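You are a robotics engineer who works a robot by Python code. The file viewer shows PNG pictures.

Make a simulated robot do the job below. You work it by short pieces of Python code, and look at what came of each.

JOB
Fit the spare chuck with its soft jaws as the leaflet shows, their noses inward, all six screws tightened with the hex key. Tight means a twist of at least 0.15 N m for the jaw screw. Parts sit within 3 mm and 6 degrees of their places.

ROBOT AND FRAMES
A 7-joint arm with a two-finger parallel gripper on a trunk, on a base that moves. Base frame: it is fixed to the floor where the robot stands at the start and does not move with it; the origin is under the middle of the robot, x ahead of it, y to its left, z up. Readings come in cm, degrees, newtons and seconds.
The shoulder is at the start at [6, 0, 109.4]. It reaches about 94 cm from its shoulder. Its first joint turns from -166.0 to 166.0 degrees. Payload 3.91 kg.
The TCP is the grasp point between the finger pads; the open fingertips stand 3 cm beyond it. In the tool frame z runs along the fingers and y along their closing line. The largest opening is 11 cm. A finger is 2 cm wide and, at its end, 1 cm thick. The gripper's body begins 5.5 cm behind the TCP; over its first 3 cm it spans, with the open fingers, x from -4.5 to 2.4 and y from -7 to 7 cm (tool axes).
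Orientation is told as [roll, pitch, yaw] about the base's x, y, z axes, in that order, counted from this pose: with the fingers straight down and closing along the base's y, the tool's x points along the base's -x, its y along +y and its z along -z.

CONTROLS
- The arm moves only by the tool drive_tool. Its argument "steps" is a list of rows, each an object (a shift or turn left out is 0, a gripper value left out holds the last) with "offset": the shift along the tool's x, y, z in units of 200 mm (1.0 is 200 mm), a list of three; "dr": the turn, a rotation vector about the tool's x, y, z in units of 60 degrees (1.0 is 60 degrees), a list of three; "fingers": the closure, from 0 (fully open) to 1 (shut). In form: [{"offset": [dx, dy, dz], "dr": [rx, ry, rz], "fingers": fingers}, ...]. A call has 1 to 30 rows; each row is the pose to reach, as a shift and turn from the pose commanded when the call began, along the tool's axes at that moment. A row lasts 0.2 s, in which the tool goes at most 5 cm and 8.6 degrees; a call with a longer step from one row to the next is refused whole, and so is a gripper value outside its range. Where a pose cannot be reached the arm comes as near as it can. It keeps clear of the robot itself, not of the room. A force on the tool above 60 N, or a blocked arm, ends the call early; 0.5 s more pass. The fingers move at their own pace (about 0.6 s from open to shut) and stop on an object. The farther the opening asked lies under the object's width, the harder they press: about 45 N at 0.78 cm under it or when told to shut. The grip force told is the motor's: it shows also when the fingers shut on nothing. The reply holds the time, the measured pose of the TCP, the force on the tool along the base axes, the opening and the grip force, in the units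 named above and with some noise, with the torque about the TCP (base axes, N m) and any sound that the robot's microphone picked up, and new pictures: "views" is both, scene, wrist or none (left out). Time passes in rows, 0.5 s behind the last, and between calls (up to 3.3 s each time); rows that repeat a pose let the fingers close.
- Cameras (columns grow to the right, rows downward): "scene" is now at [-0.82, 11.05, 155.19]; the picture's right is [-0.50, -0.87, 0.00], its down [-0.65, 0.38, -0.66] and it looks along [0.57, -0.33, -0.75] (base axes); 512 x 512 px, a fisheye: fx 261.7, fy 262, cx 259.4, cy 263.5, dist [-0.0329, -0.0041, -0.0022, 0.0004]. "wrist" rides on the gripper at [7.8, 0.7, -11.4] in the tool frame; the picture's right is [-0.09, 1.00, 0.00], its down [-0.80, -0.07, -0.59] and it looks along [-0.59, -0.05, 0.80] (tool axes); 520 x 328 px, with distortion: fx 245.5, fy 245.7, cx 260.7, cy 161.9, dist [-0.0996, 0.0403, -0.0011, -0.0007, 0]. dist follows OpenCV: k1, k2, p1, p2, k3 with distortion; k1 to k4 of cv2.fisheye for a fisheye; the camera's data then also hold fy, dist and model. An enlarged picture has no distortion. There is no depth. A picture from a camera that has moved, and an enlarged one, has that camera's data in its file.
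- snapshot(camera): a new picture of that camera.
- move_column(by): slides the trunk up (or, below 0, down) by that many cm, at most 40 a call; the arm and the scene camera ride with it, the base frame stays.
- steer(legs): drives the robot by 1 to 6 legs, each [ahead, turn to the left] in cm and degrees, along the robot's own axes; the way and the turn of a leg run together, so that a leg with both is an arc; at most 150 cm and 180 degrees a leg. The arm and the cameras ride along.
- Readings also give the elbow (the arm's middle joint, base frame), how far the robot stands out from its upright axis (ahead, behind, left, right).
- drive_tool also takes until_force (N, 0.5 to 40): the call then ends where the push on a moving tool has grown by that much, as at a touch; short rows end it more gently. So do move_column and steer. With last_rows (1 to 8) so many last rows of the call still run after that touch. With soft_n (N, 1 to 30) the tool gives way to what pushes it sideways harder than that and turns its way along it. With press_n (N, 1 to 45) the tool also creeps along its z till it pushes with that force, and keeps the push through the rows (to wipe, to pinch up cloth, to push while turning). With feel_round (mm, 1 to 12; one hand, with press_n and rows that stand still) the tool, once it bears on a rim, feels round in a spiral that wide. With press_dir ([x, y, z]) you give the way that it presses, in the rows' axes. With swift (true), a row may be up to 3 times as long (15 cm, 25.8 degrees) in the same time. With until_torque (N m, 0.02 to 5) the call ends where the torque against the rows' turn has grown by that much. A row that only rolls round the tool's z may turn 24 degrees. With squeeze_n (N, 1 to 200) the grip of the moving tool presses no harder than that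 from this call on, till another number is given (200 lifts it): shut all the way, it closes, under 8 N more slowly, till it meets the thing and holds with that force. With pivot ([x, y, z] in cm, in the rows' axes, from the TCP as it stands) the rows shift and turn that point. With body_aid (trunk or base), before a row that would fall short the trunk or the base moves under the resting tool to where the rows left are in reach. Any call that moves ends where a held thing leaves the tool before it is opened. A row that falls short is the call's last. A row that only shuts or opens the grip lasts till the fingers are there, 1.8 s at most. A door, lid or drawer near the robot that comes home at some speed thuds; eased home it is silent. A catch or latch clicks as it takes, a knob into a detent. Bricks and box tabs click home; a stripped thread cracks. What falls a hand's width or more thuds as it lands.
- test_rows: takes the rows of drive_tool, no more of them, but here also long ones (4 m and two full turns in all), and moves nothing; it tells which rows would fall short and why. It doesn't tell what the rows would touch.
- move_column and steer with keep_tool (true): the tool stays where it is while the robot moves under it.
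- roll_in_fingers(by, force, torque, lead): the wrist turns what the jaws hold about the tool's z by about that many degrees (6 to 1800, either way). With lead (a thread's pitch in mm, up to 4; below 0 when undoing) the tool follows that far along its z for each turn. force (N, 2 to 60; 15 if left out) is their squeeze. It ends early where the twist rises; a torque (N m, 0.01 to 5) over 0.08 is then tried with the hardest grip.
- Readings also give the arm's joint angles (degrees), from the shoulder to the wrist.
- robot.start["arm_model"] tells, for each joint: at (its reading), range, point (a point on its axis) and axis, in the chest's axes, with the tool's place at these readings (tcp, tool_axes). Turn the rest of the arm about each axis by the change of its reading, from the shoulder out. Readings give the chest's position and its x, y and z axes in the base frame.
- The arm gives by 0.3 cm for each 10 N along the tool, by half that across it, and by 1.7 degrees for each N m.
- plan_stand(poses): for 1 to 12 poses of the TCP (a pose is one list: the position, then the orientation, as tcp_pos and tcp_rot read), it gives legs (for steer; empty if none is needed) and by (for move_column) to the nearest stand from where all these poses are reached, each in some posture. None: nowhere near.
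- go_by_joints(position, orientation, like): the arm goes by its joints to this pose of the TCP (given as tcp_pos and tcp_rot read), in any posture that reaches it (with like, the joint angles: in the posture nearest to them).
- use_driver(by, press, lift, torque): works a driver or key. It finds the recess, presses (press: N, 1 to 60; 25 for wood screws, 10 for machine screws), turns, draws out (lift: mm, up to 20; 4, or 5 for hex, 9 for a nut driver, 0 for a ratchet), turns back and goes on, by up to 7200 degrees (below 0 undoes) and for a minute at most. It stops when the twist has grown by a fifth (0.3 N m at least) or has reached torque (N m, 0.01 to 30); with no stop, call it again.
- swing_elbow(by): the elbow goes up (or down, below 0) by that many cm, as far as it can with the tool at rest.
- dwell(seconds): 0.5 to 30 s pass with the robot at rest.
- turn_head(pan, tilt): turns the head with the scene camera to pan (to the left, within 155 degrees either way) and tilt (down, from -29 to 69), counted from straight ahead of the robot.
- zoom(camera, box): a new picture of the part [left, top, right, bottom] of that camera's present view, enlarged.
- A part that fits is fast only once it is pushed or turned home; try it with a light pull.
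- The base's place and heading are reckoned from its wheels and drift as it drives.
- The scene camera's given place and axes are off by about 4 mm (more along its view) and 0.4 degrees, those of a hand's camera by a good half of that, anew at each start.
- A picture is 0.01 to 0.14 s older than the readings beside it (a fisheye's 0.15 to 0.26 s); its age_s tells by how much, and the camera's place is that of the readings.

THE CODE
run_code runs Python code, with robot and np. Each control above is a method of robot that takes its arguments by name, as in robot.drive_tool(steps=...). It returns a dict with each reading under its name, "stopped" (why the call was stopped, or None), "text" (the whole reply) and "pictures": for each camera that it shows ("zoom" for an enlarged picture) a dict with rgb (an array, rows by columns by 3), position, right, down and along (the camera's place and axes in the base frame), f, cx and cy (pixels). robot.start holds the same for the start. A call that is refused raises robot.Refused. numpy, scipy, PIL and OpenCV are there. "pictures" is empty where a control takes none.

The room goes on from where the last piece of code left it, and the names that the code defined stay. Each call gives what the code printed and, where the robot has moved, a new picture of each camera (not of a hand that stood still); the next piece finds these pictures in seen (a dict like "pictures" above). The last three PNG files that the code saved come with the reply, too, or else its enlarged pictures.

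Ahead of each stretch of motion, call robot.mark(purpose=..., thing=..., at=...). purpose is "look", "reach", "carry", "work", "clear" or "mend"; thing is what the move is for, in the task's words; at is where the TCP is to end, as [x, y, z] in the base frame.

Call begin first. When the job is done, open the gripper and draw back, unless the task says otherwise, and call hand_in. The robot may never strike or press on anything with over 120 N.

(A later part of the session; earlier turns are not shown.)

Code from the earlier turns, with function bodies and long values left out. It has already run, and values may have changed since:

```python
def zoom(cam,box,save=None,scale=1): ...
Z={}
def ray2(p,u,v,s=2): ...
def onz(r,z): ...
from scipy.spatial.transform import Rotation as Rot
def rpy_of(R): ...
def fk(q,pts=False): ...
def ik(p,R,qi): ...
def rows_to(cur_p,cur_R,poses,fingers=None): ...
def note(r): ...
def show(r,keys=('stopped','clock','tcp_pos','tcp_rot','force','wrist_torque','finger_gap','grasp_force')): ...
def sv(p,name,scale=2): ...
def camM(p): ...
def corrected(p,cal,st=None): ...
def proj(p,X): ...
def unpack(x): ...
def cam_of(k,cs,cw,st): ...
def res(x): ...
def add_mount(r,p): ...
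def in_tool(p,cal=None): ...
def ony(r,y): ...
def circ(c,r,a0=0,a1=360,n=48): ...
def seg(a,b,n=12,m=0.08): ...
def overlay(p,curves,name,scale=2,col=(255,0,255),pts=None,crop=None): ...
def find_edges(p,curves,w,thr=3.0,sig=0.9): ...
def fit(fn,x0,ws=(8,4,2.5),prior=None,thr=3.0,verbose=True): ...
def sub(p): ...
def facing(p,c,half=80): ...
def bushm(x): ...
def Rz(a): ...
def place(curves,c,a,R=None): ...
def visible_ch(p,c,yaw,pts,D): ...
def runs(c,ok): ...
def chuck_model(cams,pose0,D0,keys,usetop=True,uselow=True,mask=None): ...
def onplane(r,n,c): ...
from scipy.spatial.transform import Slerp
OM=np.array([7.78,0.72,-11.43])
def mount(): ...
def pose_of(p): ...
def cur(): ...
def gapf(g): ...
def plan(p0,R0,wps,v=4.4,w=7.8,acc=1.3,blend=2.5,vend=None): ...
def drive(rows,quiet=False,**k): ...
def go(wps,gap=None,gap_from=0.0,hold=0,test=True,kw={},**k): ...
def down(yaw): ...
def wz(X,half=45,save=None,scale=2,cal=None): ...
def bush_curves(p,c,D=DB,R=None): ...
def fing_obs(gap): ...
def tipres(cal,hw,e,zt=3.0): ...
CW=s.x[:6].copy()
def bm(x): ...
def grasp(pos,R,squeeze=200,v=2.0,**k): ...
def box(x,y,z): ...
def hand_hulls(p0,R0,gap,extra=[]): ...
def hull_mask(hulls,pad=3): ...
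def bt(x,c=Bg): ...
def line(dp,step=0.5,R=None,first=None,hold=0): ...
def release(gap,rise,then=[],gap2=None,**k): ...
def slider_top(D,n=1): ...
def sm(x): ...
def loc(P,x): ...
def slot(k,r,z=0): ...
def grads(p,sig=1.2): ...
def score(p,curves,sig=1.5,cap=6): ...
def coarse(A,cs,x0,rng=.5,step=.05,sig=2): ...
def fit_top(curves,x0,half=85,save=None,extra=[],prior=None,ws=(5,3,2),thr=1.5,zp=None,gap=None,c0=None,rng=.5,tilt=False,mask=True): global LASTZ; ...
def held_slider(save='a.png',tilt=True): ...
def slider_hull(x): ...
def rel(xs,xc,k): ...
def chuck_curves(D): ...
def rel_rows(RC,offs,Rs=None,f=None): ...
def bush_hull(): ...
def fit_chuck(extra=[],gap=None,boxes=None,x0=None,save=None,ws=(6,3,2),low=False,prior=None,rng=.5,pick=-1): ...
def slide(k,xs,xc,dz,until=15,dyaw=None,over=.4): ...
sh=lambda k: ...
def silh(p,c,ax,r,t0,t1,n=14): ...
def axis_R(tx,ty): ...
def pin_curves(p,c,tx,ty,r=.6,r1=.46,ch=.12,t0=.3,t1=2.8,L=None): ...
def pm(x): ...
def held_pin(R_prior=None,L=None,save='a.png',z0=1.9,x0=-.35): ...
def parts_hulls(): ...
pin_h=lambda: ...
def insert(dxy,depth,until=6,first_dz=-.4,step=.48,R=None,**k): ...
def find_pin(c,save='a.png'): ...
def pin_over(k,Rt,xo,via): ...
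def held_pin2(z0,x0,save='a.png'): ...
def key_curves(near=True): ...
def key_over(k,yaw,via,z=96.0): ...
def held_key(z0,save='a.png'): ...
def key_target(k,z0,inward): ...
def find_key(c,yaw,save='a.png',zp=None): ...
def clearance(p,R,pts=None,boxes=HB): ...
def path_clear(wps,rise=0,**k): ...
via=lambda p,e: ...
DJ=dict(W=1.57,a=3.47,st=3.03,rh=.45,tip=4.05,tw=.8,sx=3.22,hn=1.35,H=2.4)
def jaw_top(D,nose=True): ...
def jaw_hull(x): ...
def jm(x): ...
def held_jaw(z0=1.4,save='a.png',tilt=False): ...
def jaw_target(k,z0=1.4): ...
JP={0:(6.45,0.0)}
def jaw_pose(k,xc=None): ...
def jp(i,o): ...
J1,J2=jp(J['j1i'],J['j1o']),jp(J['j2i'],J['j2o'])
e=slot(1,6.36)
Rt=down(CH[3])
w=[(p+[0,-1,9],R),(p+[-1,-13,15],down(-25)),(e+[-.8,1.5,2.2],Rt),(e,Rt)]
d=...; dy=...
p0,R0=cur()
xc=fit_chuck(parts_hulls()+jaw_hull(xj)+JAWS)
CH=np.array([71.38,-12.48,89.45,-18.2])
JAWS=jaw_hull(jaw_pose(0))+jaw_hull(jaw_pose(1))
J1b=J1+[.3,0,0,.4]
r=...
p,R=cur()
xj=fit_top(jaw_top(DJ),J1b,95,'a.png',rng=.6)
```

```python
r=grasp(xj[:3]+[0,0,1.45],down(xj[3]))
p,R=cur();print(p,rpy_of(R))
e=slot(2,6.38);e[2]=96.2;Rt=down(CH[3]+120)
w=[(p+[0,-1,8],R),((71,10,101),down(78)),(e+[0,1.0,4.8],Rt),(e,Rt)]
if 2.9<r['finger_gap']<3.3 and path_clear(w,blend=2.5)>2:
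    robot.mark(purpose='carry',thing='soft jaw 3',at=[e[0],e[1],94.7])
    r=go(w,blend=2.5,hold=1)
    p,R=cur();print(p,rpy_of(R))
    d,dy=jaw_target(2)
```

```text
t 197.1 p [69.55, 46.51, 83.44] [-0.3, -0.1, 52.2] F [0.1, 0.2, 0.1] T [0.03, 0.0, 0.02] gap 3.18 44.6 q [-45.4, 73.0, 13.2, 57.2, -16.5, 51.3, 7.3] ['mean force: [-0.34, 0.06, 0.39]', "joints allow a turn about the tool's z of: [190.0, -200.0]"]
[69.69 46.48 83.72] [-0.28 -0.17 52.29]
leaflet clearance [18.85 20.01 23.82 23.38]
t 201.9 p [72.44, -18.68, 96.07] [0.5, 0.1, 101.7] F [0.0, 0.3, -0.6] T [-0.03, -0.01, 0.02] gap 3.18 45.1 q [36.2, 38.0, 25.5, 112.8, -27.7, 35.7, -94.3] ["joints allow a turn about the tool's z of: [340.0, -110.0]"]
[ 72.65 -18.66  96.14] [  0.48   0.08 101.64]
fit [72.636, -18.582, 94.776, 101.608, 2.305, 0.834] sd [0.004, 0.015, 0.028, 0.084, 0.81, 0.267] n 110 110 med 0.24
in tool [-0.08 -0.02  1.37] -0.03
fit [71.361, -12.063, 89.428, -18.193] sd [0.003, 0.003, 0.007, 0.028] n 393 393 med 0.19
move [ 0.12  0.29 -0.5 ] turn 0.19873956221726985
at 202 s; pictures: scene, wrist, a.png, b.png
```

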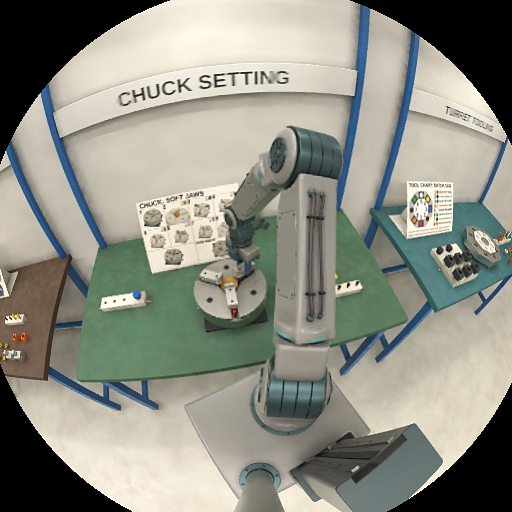

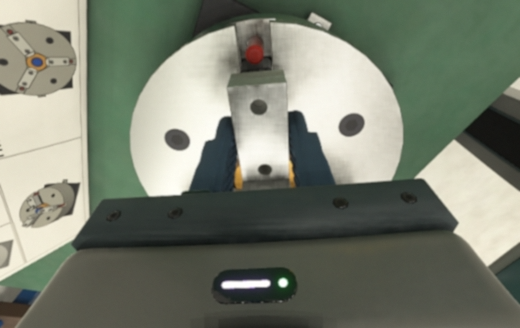

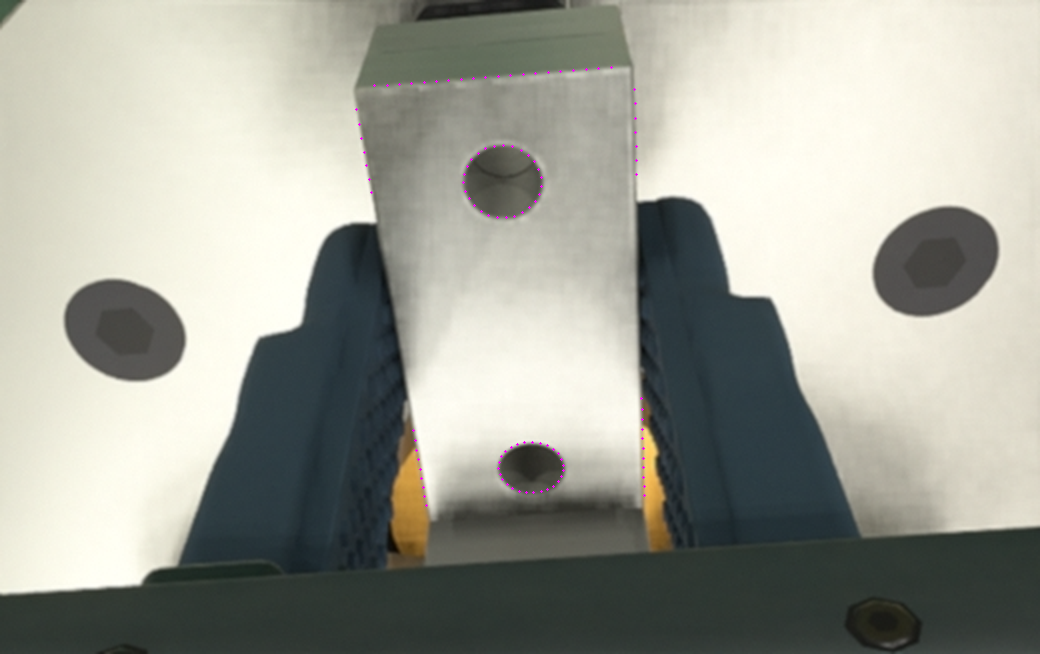

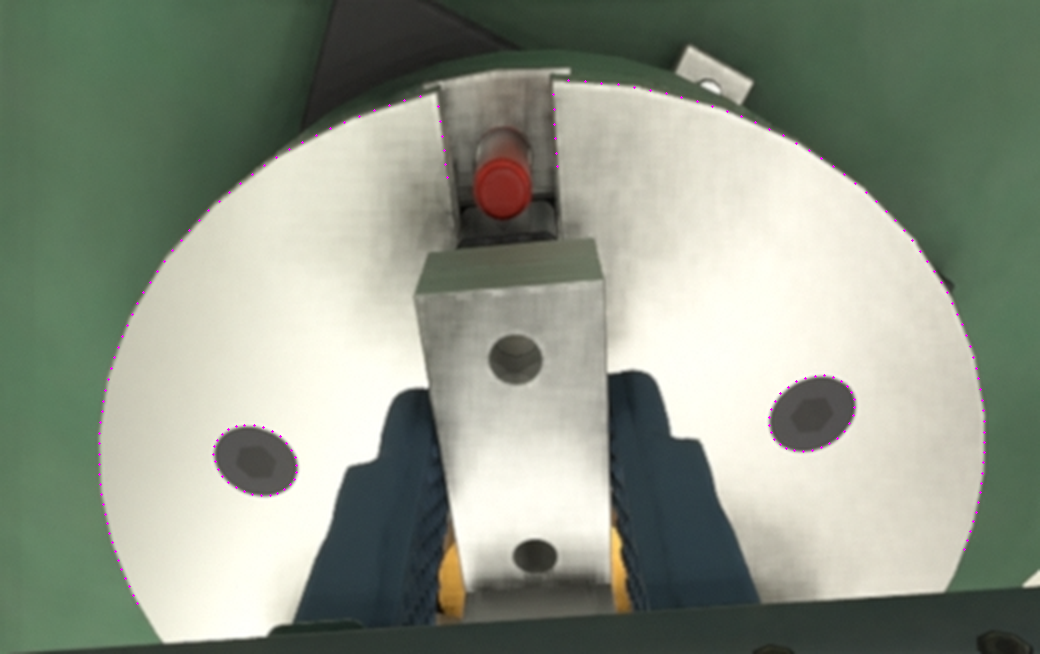

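```python
p0,R0=cur()
r=drive(rel_rows(R0,[np.array([d[0],d[1],-.1]),np.array([d[0],d[1],-.2])]))
d,dy=jaw_target(2)
r=insert(d[:2],-d[2]+1.0+.45,until=7,first_dz=0,step=.3)
xj=held_jaw(tilt=True,save='a.png');xc=fit_chuck(parts_hulls()+jaw_hull(xj)+JAWS);l=rel(xj,xc,2)
```

```text
t 202.5 p [72.58, -18.29, 95.95] [0.6, 0.2, 101.7] F [0.6, 0.9, -1.6] T [-0.02, 0.0, -0.01] gap 3.18 45.1 q [35.5, 38.2, 25.3, 112.7, -27.8, 35.6, -93.7] ["joints allow a turn about the tool's z of: [340.0, -110.0]"]
fit [72.767, -18.192, 94.525, 101.58, 2.393, 0.819] sd [0.004, 0.014, 0.027, 0.083, 0.84, 0.255] n 108 110 med 0.24
in tool [-0.08 -0.02  1.36] -0.01
fit [71.386, -12.111, 89.327, -18.25] sd [0.003, 0.003, 0.007, 0.027] n 392 392 med 0.17
move [ 0.   -0.15 -0.35] turn 0.17010165054159643
t 204.7 p [72.71, -18.61, 94.68] [0.6, 0.0, 101.5] F [-0.3, -1.2, 2.4] T [0.09, 0.01, 0.0] gap 3.18 44.9 q [35.1, 39.7, 24.4, 112.5, -28.7, 34.1, -93.3] ["joints allow a turn about the tool's z of: [340.0, -110.0]", "stopped in row 7: the force on the tool changed by as much as was asked; the commanded pose now lies on the row's line, as far along as the tool got"]
went [-0.03 -0.27 -1.26] at [ 72.74 -18.54  94.62] [  0.43   0.08 101.51]
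fit [72.735, -18.397, 93.146, 101.755, 2.466, -0.417] sd [0.005, 0.018, 0.034, 0.081, 0.852, 0.331] n 111 112 med 0.26
in tool [-0.14 -0.03  1.48] 0.25
fit [71.31, -12.121, 89.368, -18.305] sd [0.003, 0.003, 0.006, 0.028] n 365 365 med 0.22
in slot frame [6.43 0.12 3.78] yaw 0.06
at 205 s; pictures: scene, wrist, b.png, a.png
```

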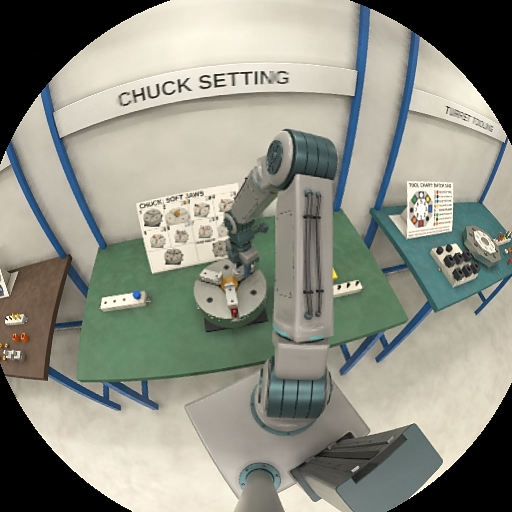

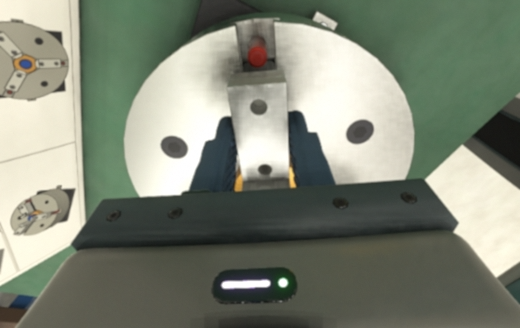

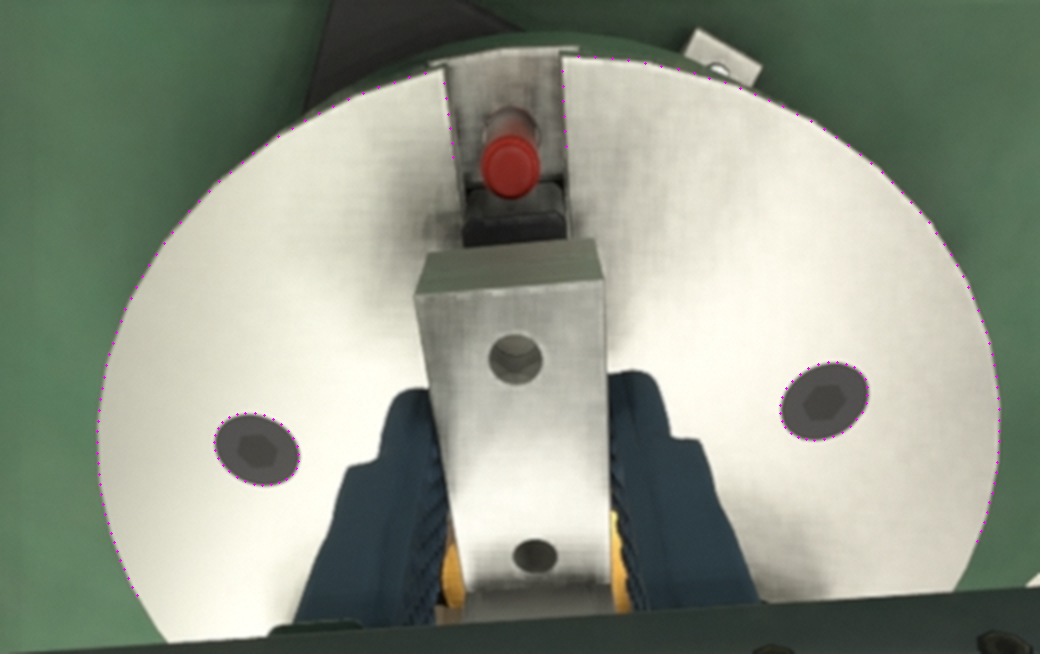

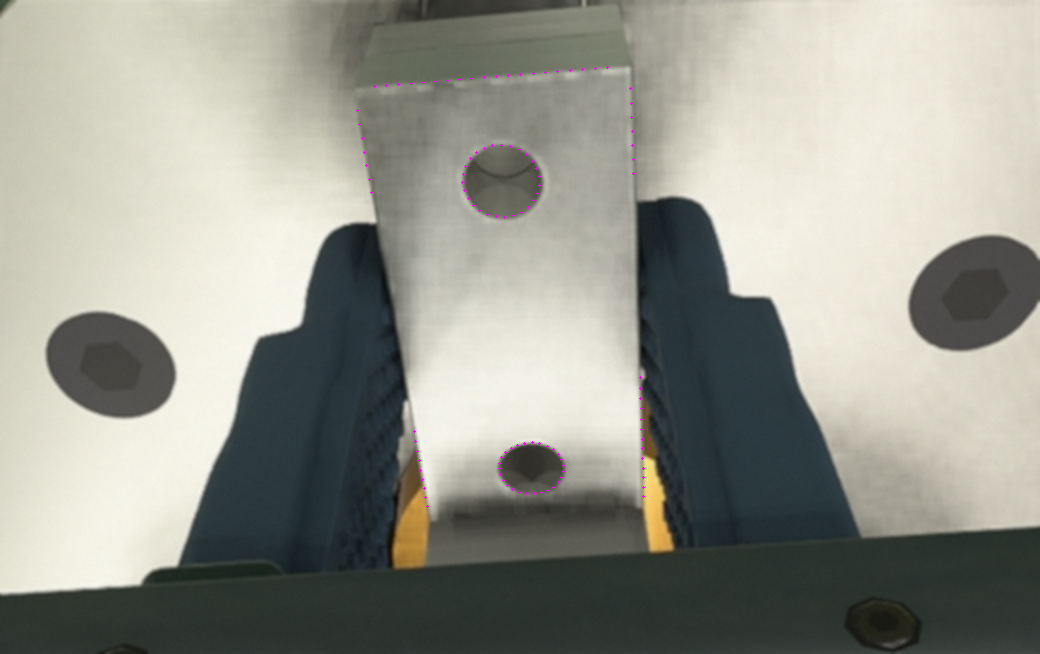

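```python
CH=np.array([71.33,-12.3,89.42,-18.25]);JP[2]=(6.43,.11);JAWS=sum([jaw_hull(jaw_pose(k)) for k in range(3)],[])
A=corrected(Z['w4_rack'],CW)
SC=[onz(ray2(A,*q),84.0) for q in [(383,273),(498,456),(599,615)]];print(SC,np.linalg.norm(SC[0]-SC[2]))
print([onz(ray2(A,*q),82.0) for q in [(347,252),(458,425),(556,581)]])
dS=(SC[2]-SC[0])/2;dS*=4/np.linalg.norm(dS);SC=[SC[0]+dS*i for i in range(6)];print(SC)
Rt=down(88)
robot.mark(purpose='reach',thing='jaw screw 1',at=[SC[0][0],SC[0][1],86.4])
r=release(5.0,5,[((60,-34,98),Rt),(SC[0]+[0,0,4.8]-Rt@np.array([-.35,0,0]),Rt)],gap2=2.6,blend=4)
p,R=cur();print(p,rpy_of(R))
Z['sc1']=wz(SC[0]-[0,0,.8],44,'a.png')
Z['s18_chuck']=sub(zoom('scene',[186,245,271,330],'b.png',2))
```

```text
[array([ 57.59, -37.31,  84.  ]), array([ 56.33, -41.13,  84.  ]), array([ 55.11, -44.88,  84.  ])] 7.9665924066491876
[array([ 57.58, -37.36,  82.  ]), array([ 56.34, -41.16,  82.  ]), array([ 55.07, -44.96,  82.  ])]
[array([ 57.59, -37.31,  84.  ]), array([ 56.34, -41.12,  84.  ]), array([ 55.1 , -44.92,  84.  ]), array([ 53.85, -48.72,  84.  ]), array([ 52.61, -52.52,  84.  ]), array([ 51.36, -56.32,  84.  ])]
t 207.9 p [57.49, -37.8, 88.63] [0.1, 0.1, 88.2] F [0.8, -0.5, -0.1] T [0.01, -0.01, -0.03] gap 2.55 0.0 q [60.3, 43.7, 16.0, 117.9, -30.3, 22.4, -108.6] ["joints allow a turn about the tool's z of: [360.0, -90.0]"]
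[ 57.51 -37.69  88.72] [-0.07 -0.11 88.19]
at 208 s; pictures: scene, wrist, a.png, b.png
```

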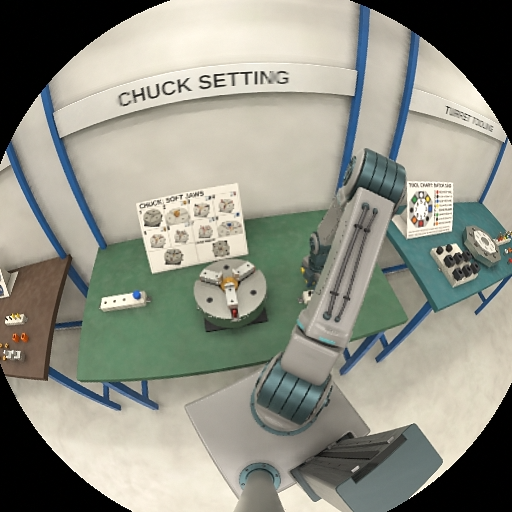

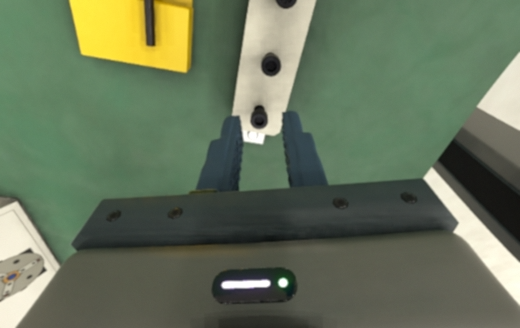

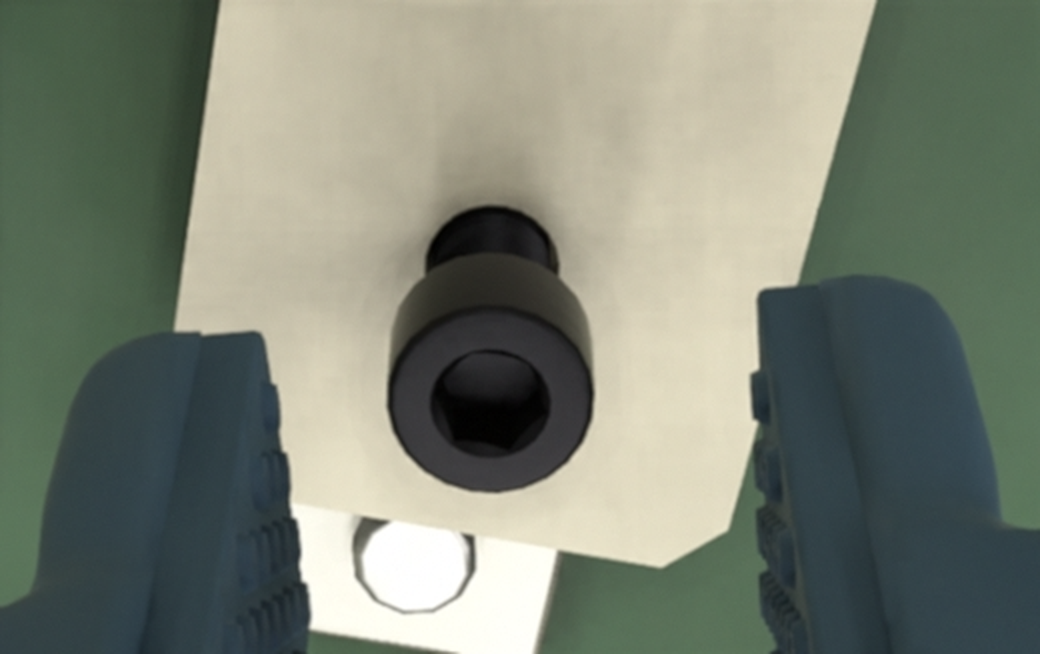

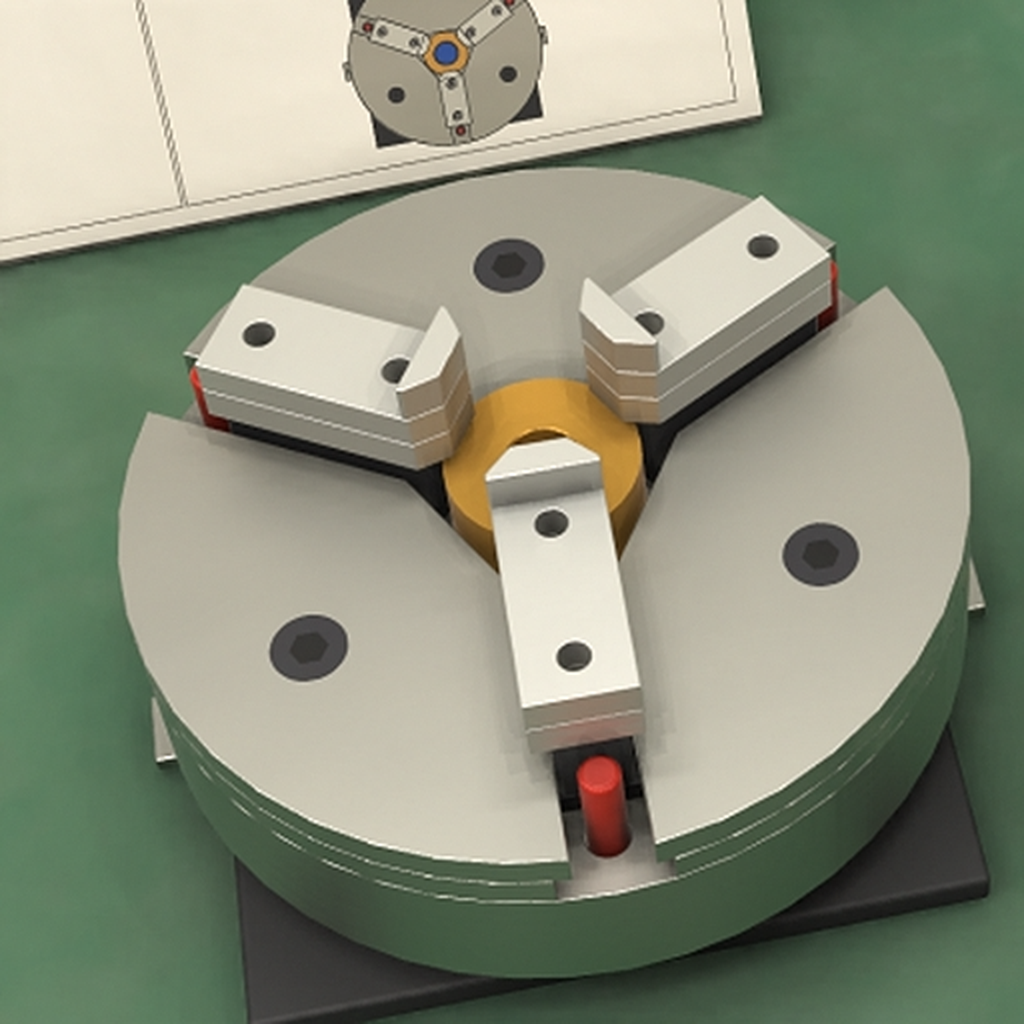

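```python
DW=dict(R=.65,ch=.06,hh=.8,rs=.375,rr=.455,dr=2.0)
def screw_curves(A,c,D,rack=True,tx=0,ty=0):
    c=np.array(c);a0,a1=facing(A,c,88)
    k=[circ((0,0,-D['ch']),D['R'],a0+180,a1+180,26),circ((0,0,-D['hh']),D['R'],a0+5,a1-5,26),circ((0,0,0),D['rs'],n=28)]
    if rack:k.append(circ((0,0,-D['dr']),D['rr'],a0+8,a1-8,18))
    return place(k,c,0,axis_R(tx,ty))
A=corrected(Z['sc1'],CW);z2=wz(SC[1]-[0,0,.8],44);B=corrected(z2,CW)
c1=coarse(A,screw_curves(A,SC[0],DW)[:1] and [k-SC[0] for k in screw_curves(A,SC[0],DW)],[*SC[0],0])[:3]
c2=coarse(B,[k-SC[1] for k in screw_curves(B,SC[1],DW)],[*SC[1],0])[:3];print(c1,c2,np.linalg.norm(c1-c2))
keys=['R','hh','rs','rr','dr']
def sm(x):
    D=dict(DW);D.update(zip(keys,x[4:]));c=x[:3]
    return [(A,screw_curves(A,c,D)),(B,screw_curves(B,c+4*np.array([np.cos(x[3]),np.sin(x[3]),0]),D)[:3])]
x=fit(sm,np.r_[c1,np.arctan2(*(c2-c1)[[1,0]]),[DW[k] for k in keys]],ws=(8,4,2),thr=1.2);overlay(*sm(x)[0],'a.png');overlay(*sm(x)[1],'b.png')
```

```text
[ 57.79 -37.21  84.  ] [ 56.54 -41.02  84.  ] 4.000000000000002
fit [57.787, -37.203, 83.961, -1.888, 0.646, 0.822, 0.374, 0.453, 2.005] sd [0.001, 0.004, 0.012, 0.001, 0.002, 0.011, 0.001, 0.007, 0.022] n 176 178 med 0.15
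at 208 s; pictures: a.png, b.png
```

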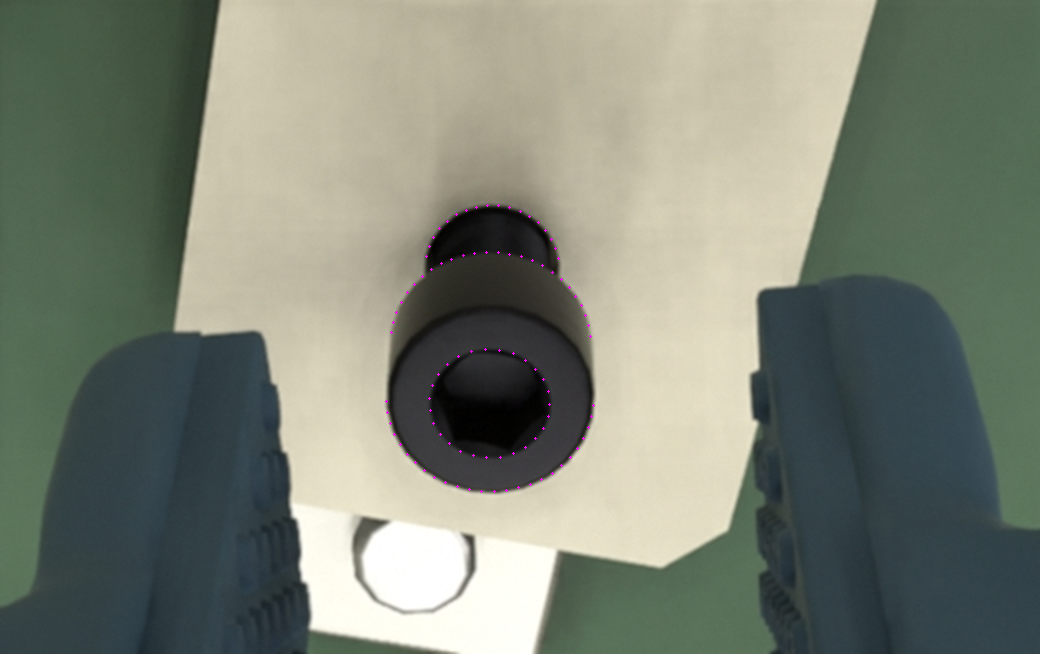

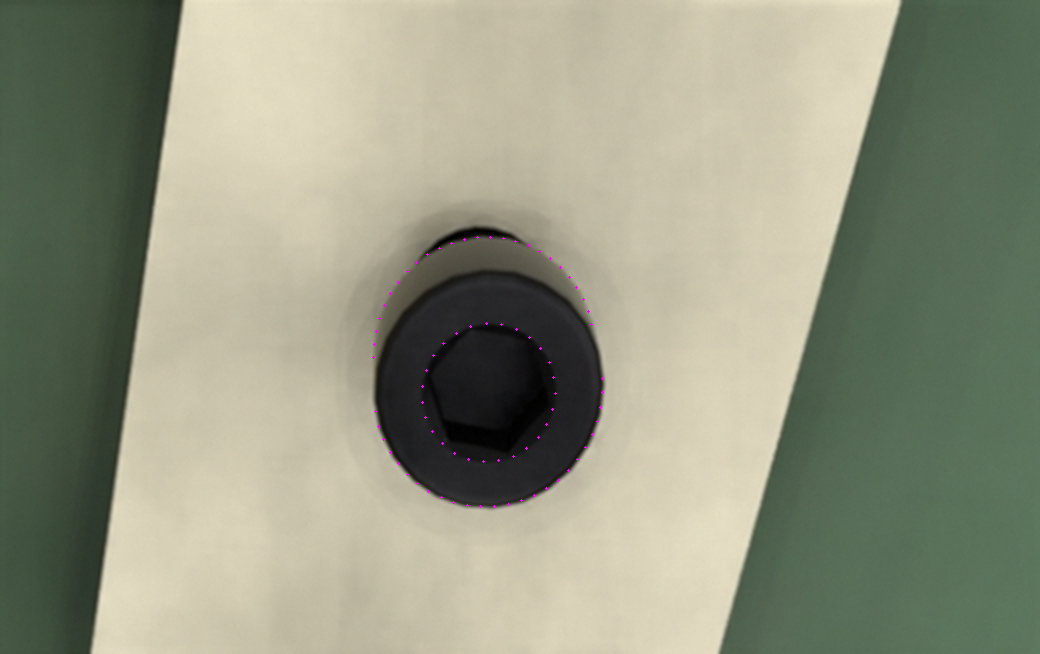

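```python
DW.update(R=.648,hh=.81,rr=.453);XSC=x[:3].copy()
XO=-.45
def jaw_hole(k,j,xj=None):
    "j: +1 inner, -1 outer"
    xj=jaw_pose(k) if xj is None else xj
    return xj[:3]+Rz(xj[3])@np.array([2.2*j,0,0])
def screw_over(k,j,xo,z=100.1):
    p,R=cur();jp_=jaw_pose(k);yaw=rpy_of(R)[2];Rt=down(jp_[3]+YOFF[k])
    e=jaw_hole(k,j)-Rt@np.array([xo,0,0]);e[2]=z
    u=(p-e)*[1,1,0];L=np.linalg.norm(u);u/=L
    Rm=Slerp([0,1],Rot.from_matrix([R,Rt]))([.5]).as_matrix()[0]
    w=[(p+[0,0,5],R),(np.r_[(p-u*L*.35)[:2],102.5],Rm),(e+u*1.5+[0,0,3.2],Rt),(e,Rt)]
    robot.mark(purpose='carry',thing='jaw screw',at=[e[0],e[1],97.0])
    r=go(w,blend=2.5,hold=1);p,R=cur();print(p,rpy_of(R));return r
YOFF={0:180,1:0,2:0}
r=grasp(XSC+[0,0,2.35]-Rt@np.array([XO,0,0]),Rt)
p,R=cur();print(p,rpy_of(R),'screw in tool',R.T@(XSC-p))
if 1.1<r['finger_gap']<1.4:
    screw_over(2,1,XO)
    p,R=cur();Z['sh']=wz(p+R@np.array([XO,0,4.6]),44,'a.png')
```

```text
t 209.6 p [57.61, -37.7, 86.27] [0.0, 0.1, 87.9] F [0.1, 0.3, 0.6] T [0.02, 0.0, -0.01] gap 1.17 44.7 q [58.3, 47.0, 13.8, 116.9, -31.4, 19.7, -107.0] ['mean force: [0.26, 0.04, -0.1]', "joints allow a turn about the tool's z of: [360.0, -100.0]"]
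[ 57.74 -37.75  86.31] [ 0.01 -0.06 87.91] screw in tool [-0.55 -0.03  2.35]
t 212.7 p [72.2, -16.73, 99.98] [-0.1, 0.0, 102.0] F [-0.7, 1.2, 0.2] T [0.0, 0.0, 0.01] gap 1.17 44.6 q [37.7, 33.2, 29.8, 113.9, -25.5, 39.3, -94.0] ["joints allow a turn about the tool's z of: [340.0, -110.0]"]
[ 72.47 -16.69 100.  ] [ -0.08  -0.09 101.79]
at 213 s; pictures: scene, wrist, a.png
```

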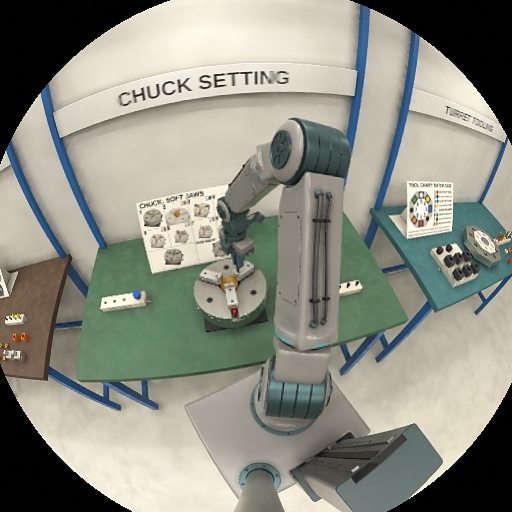

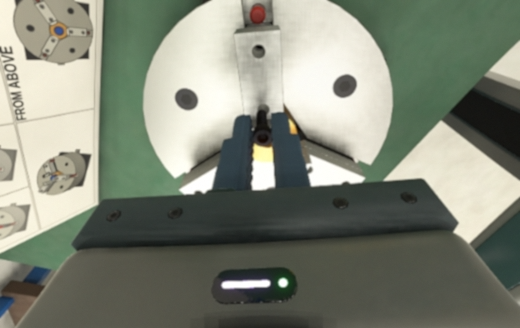

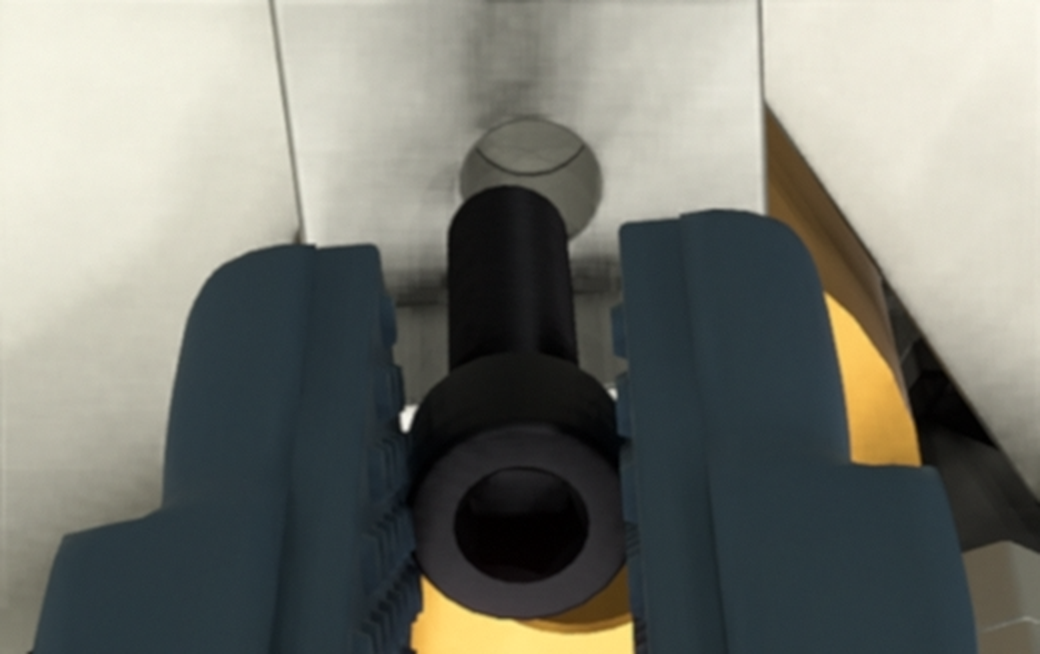

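```python
LS=None
def held_screw(z0,x0,save='a.png',L=None):
    p,R=cur();z=wz(p+R@np.array([x0,0,4.4]),44);A=corrected(z,CW)
    mk=hull_mask([h@R.T+p for sg in(-1,1) for h in [box((-1.0,1.0),(sg*.58,sg*1.6),(-3,3.03))]],pad=1)
    def cv_(x):
        cc=p+R@np.array([x[0],x[1],z0]);ax=Rot.from_rotvec(R@np.radians([x[2],x[3],0])).apply(R[:,2]);tx,ty=np.degrees([ax[1],-ax[0]])
        a0,a1=facing(A,cc,75)
        k=screw_curves(A,cc,DW,False,tx,ty)+place([circ((0,0,-x[4]+.08),.4,a0,a1,18)],cc,0,axis_R(tx,ty))+silh(A,cc,ax,.4,1.9,x[4]-.2,14)
        return k,cc,ax
    xi=np.array([x0,-.02,0,0,L or 3.9])
    best=max((score(A,cv_(xi+[dx,0,0,0,0])[0][:3],2),dx) for dx in np.arange(-.3,.31,.02));xi[0]+=best[1]
    if L is None:
        best=max((score(A,cv_(xi+[0,0,a,0,dl])[0][3:],2),a,dl) for a in np.arange(-3,3.1,.5) for dl in np.arange(-.8,.6,.05));xi[2]+=best[1];xi[4]+=best[2];free=[0,1,2,4]
    else:
        best=max((score(A,cv_(xi+[0,0,a,b,0])[0][3:],2),a,b) for a in np.arange(-3,3.1,.5) for b in np.arange(-4,4.1,.4));xi[2]+=best[1];xi[3]+=best[2];free=[0,1,2,3]
    sel=[(i,a,b) for i,k in enumerate(cv_(xi)[0]) for a,b in runs(k,mk(A,k))]
    def full(y): x=xi.copy();x[free]=y;return x
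    fn=lambda y:(lambda al:[(A,[al[i][a:b] for i,a,b in sel])])(cv_(full(y))[0])
    y=fit(fn,xi[free],ws=(4,2),thr=1.0);x=full(y)
    if save: overlay(*fn(y)[0],save)
    _,cc,ax=cv_(x);return x,cc,ax,cc+ax*x[4]
def head_hull(c,h=.8): return np.r_[circ(c,.72,n=12),circ(np.array(c)-[0,0,h+.9],.72,n=12)]
SCREWS={}
def screw_target(k,j,z0,xo):
    x,top,ax,tip=held_screw(z0,xo,L=LS);p,R=cur()
    hl=[np.r_[circ(top,.7,n=12),circ(top+ax*.8,.7,n=12)],np.r_[circ(top,.45,n=12),circ(tip,.45,n=12)]]+[head_hull(jaw_hole(*kj)+[0,0,1.6]) for kj in SCREWS]
    xc=fit_chuck(parts_hulls()+JAWS+hl)
    j0=jaw_pose(k,xc);cs=jaw_top(DJ)[:5]
    if YOFF[k]: hl=hl+jaw_hull(j0)[1:]
    xj=fit_top(cs,j0,90,'b.png',extra=hl,rng=.15,c0=j0[:3]-Rz(j0[3])@np.array([.5,0,0]))
    print('jaw',Rz(-xc[3]-60-120*k)@(xj[:3]-xc[:3]),xj[3]-j0[3])
    o=p+R@OM;h=jaw_hole(k,j,xj);h=onz((o,h-o),(xj[2]+j0[2])/2)
    d=h-tip;print('move',d,'in tool',R.T@d);return d,x
d,xs_=screw_target(2,1,2.35,-.55)
```

```text
fit [-0.5, -0.006, 1.16, 3.698] sd [0.002, 0.002, 0.061, 0.009] n 107 109 med 0.29
fit [71.334, -12.062, 89.346, -18.233] sd [0.003, 0.004, 0.007, 0.033] n 389 394 med 0.15
fit [72.718, -18.364, 93.082, 461.462] sd [0.005, 0.006, 0.037, 0.13] n 123 125 med 0.37
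jaw [6.45 0.07 3.74] -0.3047547357182907
move [-0.17 -0.05 -0.84] in tool [0.02 0.18 0.84]
at 213 s; pictures: a.png, b.png
```

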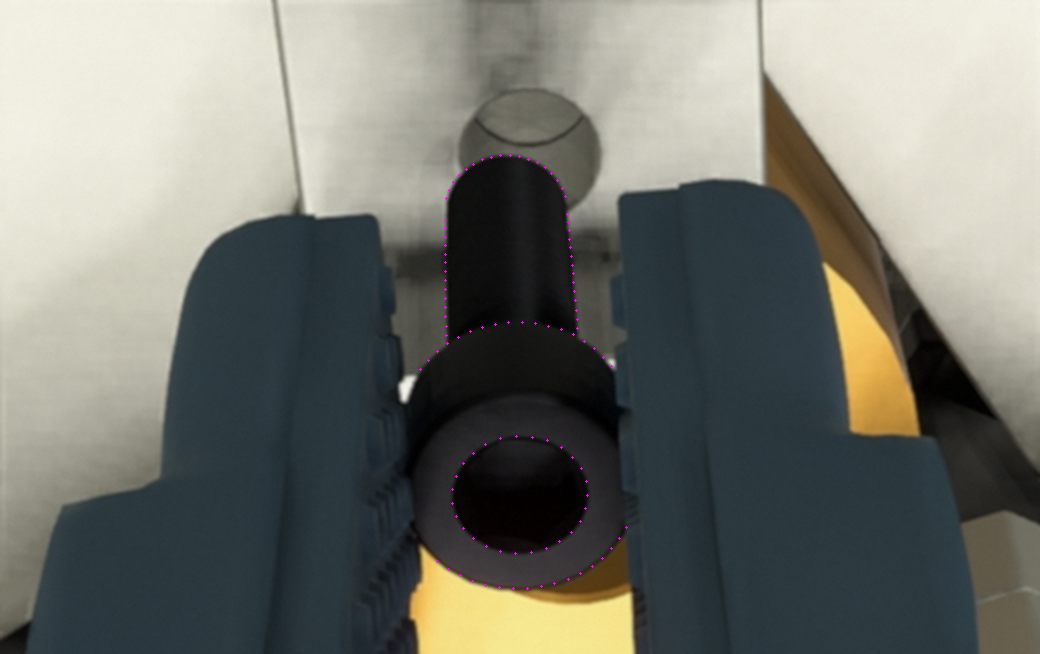

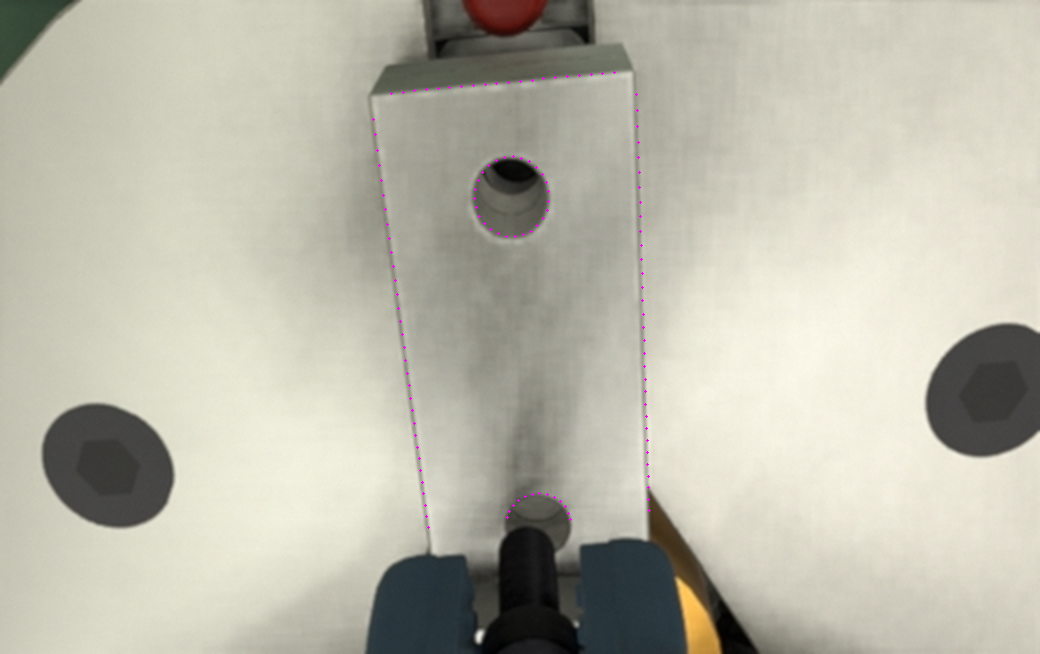

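```python
LS=3.72
def screw_in(k,j,z0,xo,d):
    p0,R0=cur();h=-d[2]
    if np.hypot(d[0],d[1])>.09:
        dz=max(h-.35,0)
        r=drive(rel_rows(R0,[np.array([d[0]*.9,d[1]*.9,-dz/2]),np.array([d[0]*.9,d[1]*.9,-dz])]))
        d,x=screw_target(k,j,z0,xo)
    e=d[:2]*(0.6 if np.hypot(d[0],d[1])>.04 else 0)
    r=insert(e,-d[2]+2.4+.55,until=5,first_dz=0,step=.4)
    p,R=cur();x,top,ax,tip=held_screw(z0,xo,L=LS,save='a.png')
    xc=fit_chuck(parts_hulls()+JAWS+[head_hull(top)]+[head_hull(jaw_hole(*kj)+[0,0,1.6]) for kj in SCREWS])
    print('head top above jaw',round(top[2]-xc[2]-3.8,2),'off axis',(top-jaw_hole(k,j,jaw_pose(k,xc)))[:2]);return top[2]-xc[2]-3.8
hgt=screw_in(2,1,2.35,-.5,d)
```

```text
t 213.5 p [72.18, -16.81, 99.53] [0.0, 0.0, 101.8] F [0.4, 0.3, -0.3] T [-0.01, -0.01, 0.0] gap 1.17 45.1 q [37.5, 33.6, 29.5, 114.3, -25.9, 38.6, -93.7] ["joints allow a turn about the tool's z of: [340.0, -110.0]"]
fit [-0.498, -0.005, 1.17, -0.194] sd [0.002, 0.002, 0.059, 0.068] n 107 109 med 0.26
fit [71.274, -12.118, 89.31, -18.256] sd [0.003, 0.004, 0.007, 0.033] n 396 397 med 0.16
fit [72.668, -18.453, 93.287, 461.428] sd [0.003, 0.006, 0.034, 0.116] n 119 120 med 0.23
jaw [6.49 0.08 3.98] -0.3158500477536563
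move [ 0.01 -0.05 -0.25] in tool [0.05 0.   0.25]
t 215.9 p [72.15, -16.86, 96.87] [0.1, 0.1, 101.9] F [-0.9, -0.3, 1.2] T [0.01, 0.08, -0.01] gap 1.16 45.5 q [35.7, 36.5, 27.3, 114.5, -28.1, 35.5, -91.9] ["joints allow a turn about the tool's z of: [340.0, -110.0]", "stopped in row 9: the force on the tool changed by as much as was asked; the commanded pose now lies on the row's line, as far along as the tool got"]
went [ 0.08 -0.11 -2.66] at [ 72.31 -16.84  96.85] [ -0.04  -0.01 101.84]
fit [-0.551, -0.016, -1.446, 0.824] sd [0.003, 0.002, 0.09, 0.103] n 94 109 med 0.46
fit [71.319, -12.176, 89.344, -18.216] sd [0.003, 0.003, 0.006, 0.028] n 368 368 med 0.17
head top above jaw 1.36 off axis [-0.08 -0.01]
at 216 s; pictures: scene, wrist, b.png, a.png
```

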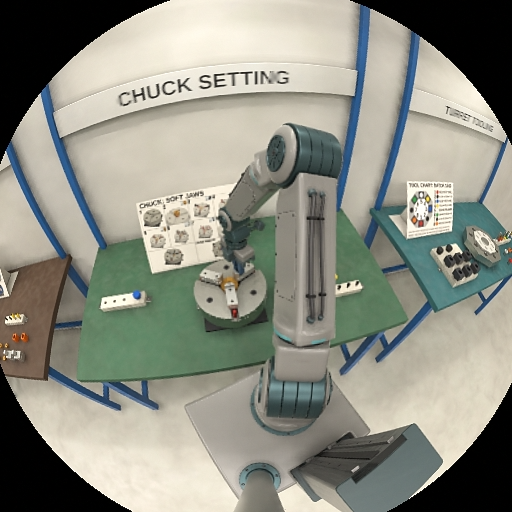

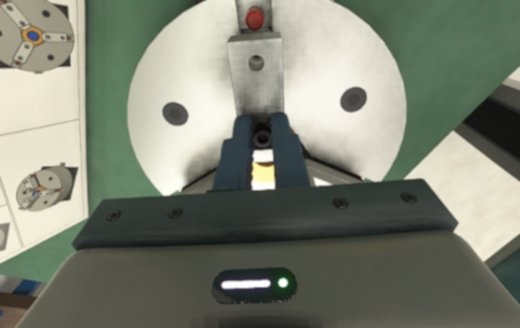

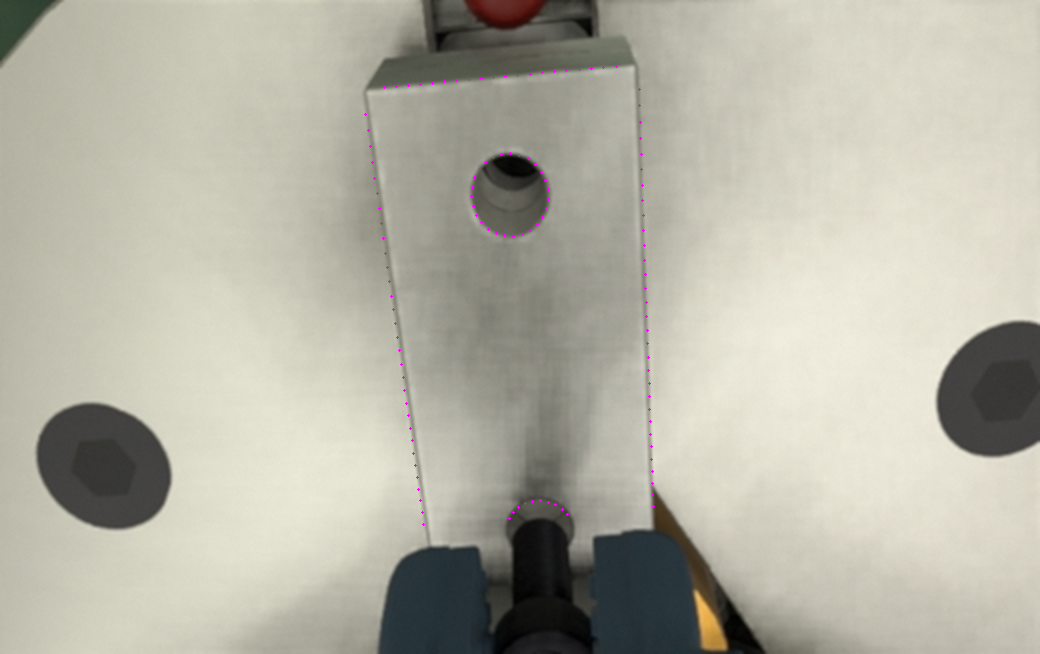

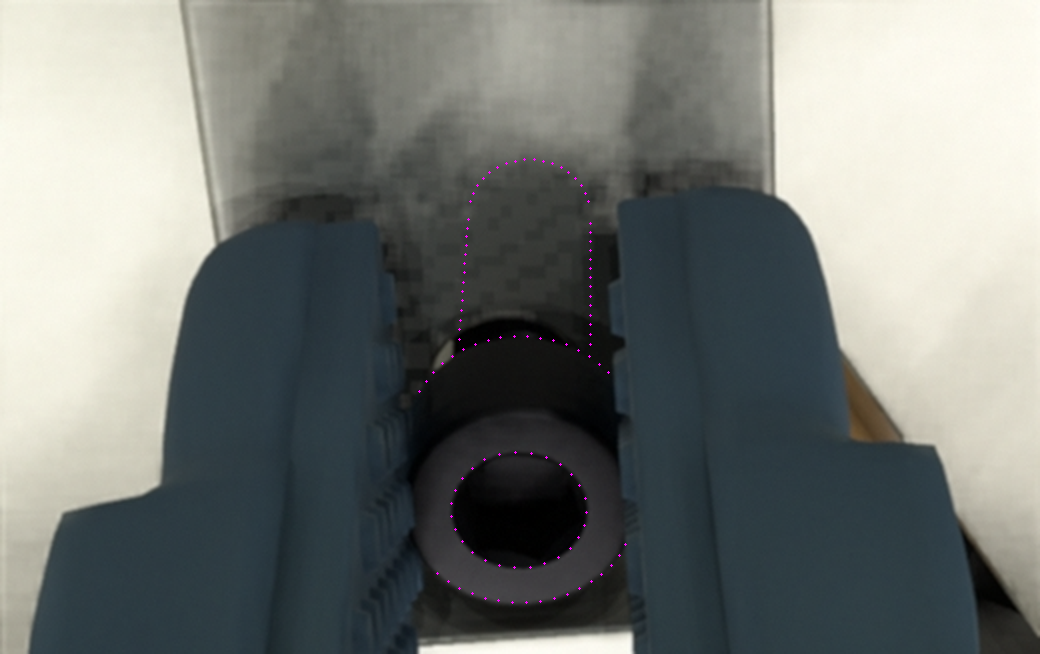

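```python
SCREWS[(2,1)]=hgt
def find_screw(c,save='a.png'):
    c=np.array(c,float);z=wz(c-[0,0,.8],44);A=corrected(z,CW)
    c=coarse(A,[k-c for k in screw_curves(A,c,DW)],[*c,0],.6,.05)[:3]
    fn=lambda x:[(A,screw_curves(A,x,DW))]
    x=fit(fn,c,ws=(5,3,2),thr=1.2);overlay(*fn(x)[0],save)
    p,R=cur();o=p+R@OM;return onz((o,x-o),(x[2]+83.96)/2)
def fetch_screw(i,yaw,xo):
    global XSC
    Rt=down(yaw);c=SC[i]+[.1,0,0];t=c+[0,0,4.8]-Rt@np.array([xo,0,0]);p,R=cur()
    u=(p-t)*[1,1,0];u/=np.linalg.norm(u)
    robot.mark(purpose='reach',thing='jaw screw',at=[t[0],t[1],86.3])
    r=release(2.5,3.8,[(np.r_[(t+u*9)[:2],99],Rt),(t+u*.5+[0,0,2.5],Rt),(t,Rt)],blend=3)
    if r is None or r['stopped']: return None
    XSC=find_screw(c)
    r=grasp(XSC+[0,0,2.35]-Rt@np.array([xo,0,0]),Rt)
    p,R=cur();l=R.T@(XSC-p);print('screw in tool',l)
    return l if 1.1<r['finger_gap']<1.4 else None
l=fetch_screw(1,88,0)
if l is not None:
    screw_over(2,-1,0,z=99.85)
    d,xs_=screw_target(2,-1,2.35,l[0])
```

```text
t 219.3 p [56.42, -41.12, 88.91] [-0.1, 0.2, 88.0] F [0.6, -0.6, 0.1] T [0.01, -0.03, -0.02] gap 2.44 0.0 q [65.1, 45.0, 17.5, 114.4, -30.6, 24.9, -112.6] ["joints allow a turn about the tool's z of: [360.0, -90.0]"]
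fit [56.627, -41.094, 84.08] sd [0.002, 0.012, 0.027] n 97 98 med 0.17
t 221.0 p [56.52, -41.08, 86.31] [0.0, 0.2, 88.0] F [-0.2, -0.6, 0.0] T [0.0, -0.01, 0.02] gap 1.16 44.8 q [63.1, 48.3, 15.3, 113.6, -32.0, 22.0, -111.0] ['mean force: [0.23, -0.39, 0.56]', "joints allow a turn about the tool's z of: [360.0, -90.0]"]
screw in tool [ 0.05 -0.07  2.2 ]
t 224.1 p [73.08, -20.69, 99.77] [0.0, 0.2, 102.0] F [0.1, 0.5, 0.2] T [0.0, 0.0, 0.0] gap 1.16 45.4 q [41.4, 35.6, 29.9, 110.2, -26.6, 41.0, -97.9] ["joints allow a turn about the tool's z of: [340.0, -100.0]"]
[ 73.28 -20.7   99.64] [ -0.09   0.01 101.83]
fit [0.03, -0.029, -1.301, -0.33] sd [0.002, 0.002, 0.062, 0.062] n 109 109 med 0.29
fit [71.344, -12.107, 89.26, -18.282] sd [0.004, 0.004, 0.009, 0.037] n 408 408 med 0.16
fit [72.752, -18.387, 92.928, 461.076] sd [0.014, 0.021, 0.055, 0.291] n 46 46 med 0.1
jaw [6.44 0.1  3.67] -0.6421696828884933
move [-0.06  0.14 -0.58] in tool [-0.15  0.03  0.58]
at 224 s; pictures: scene, wrist, a.png, b.png
```

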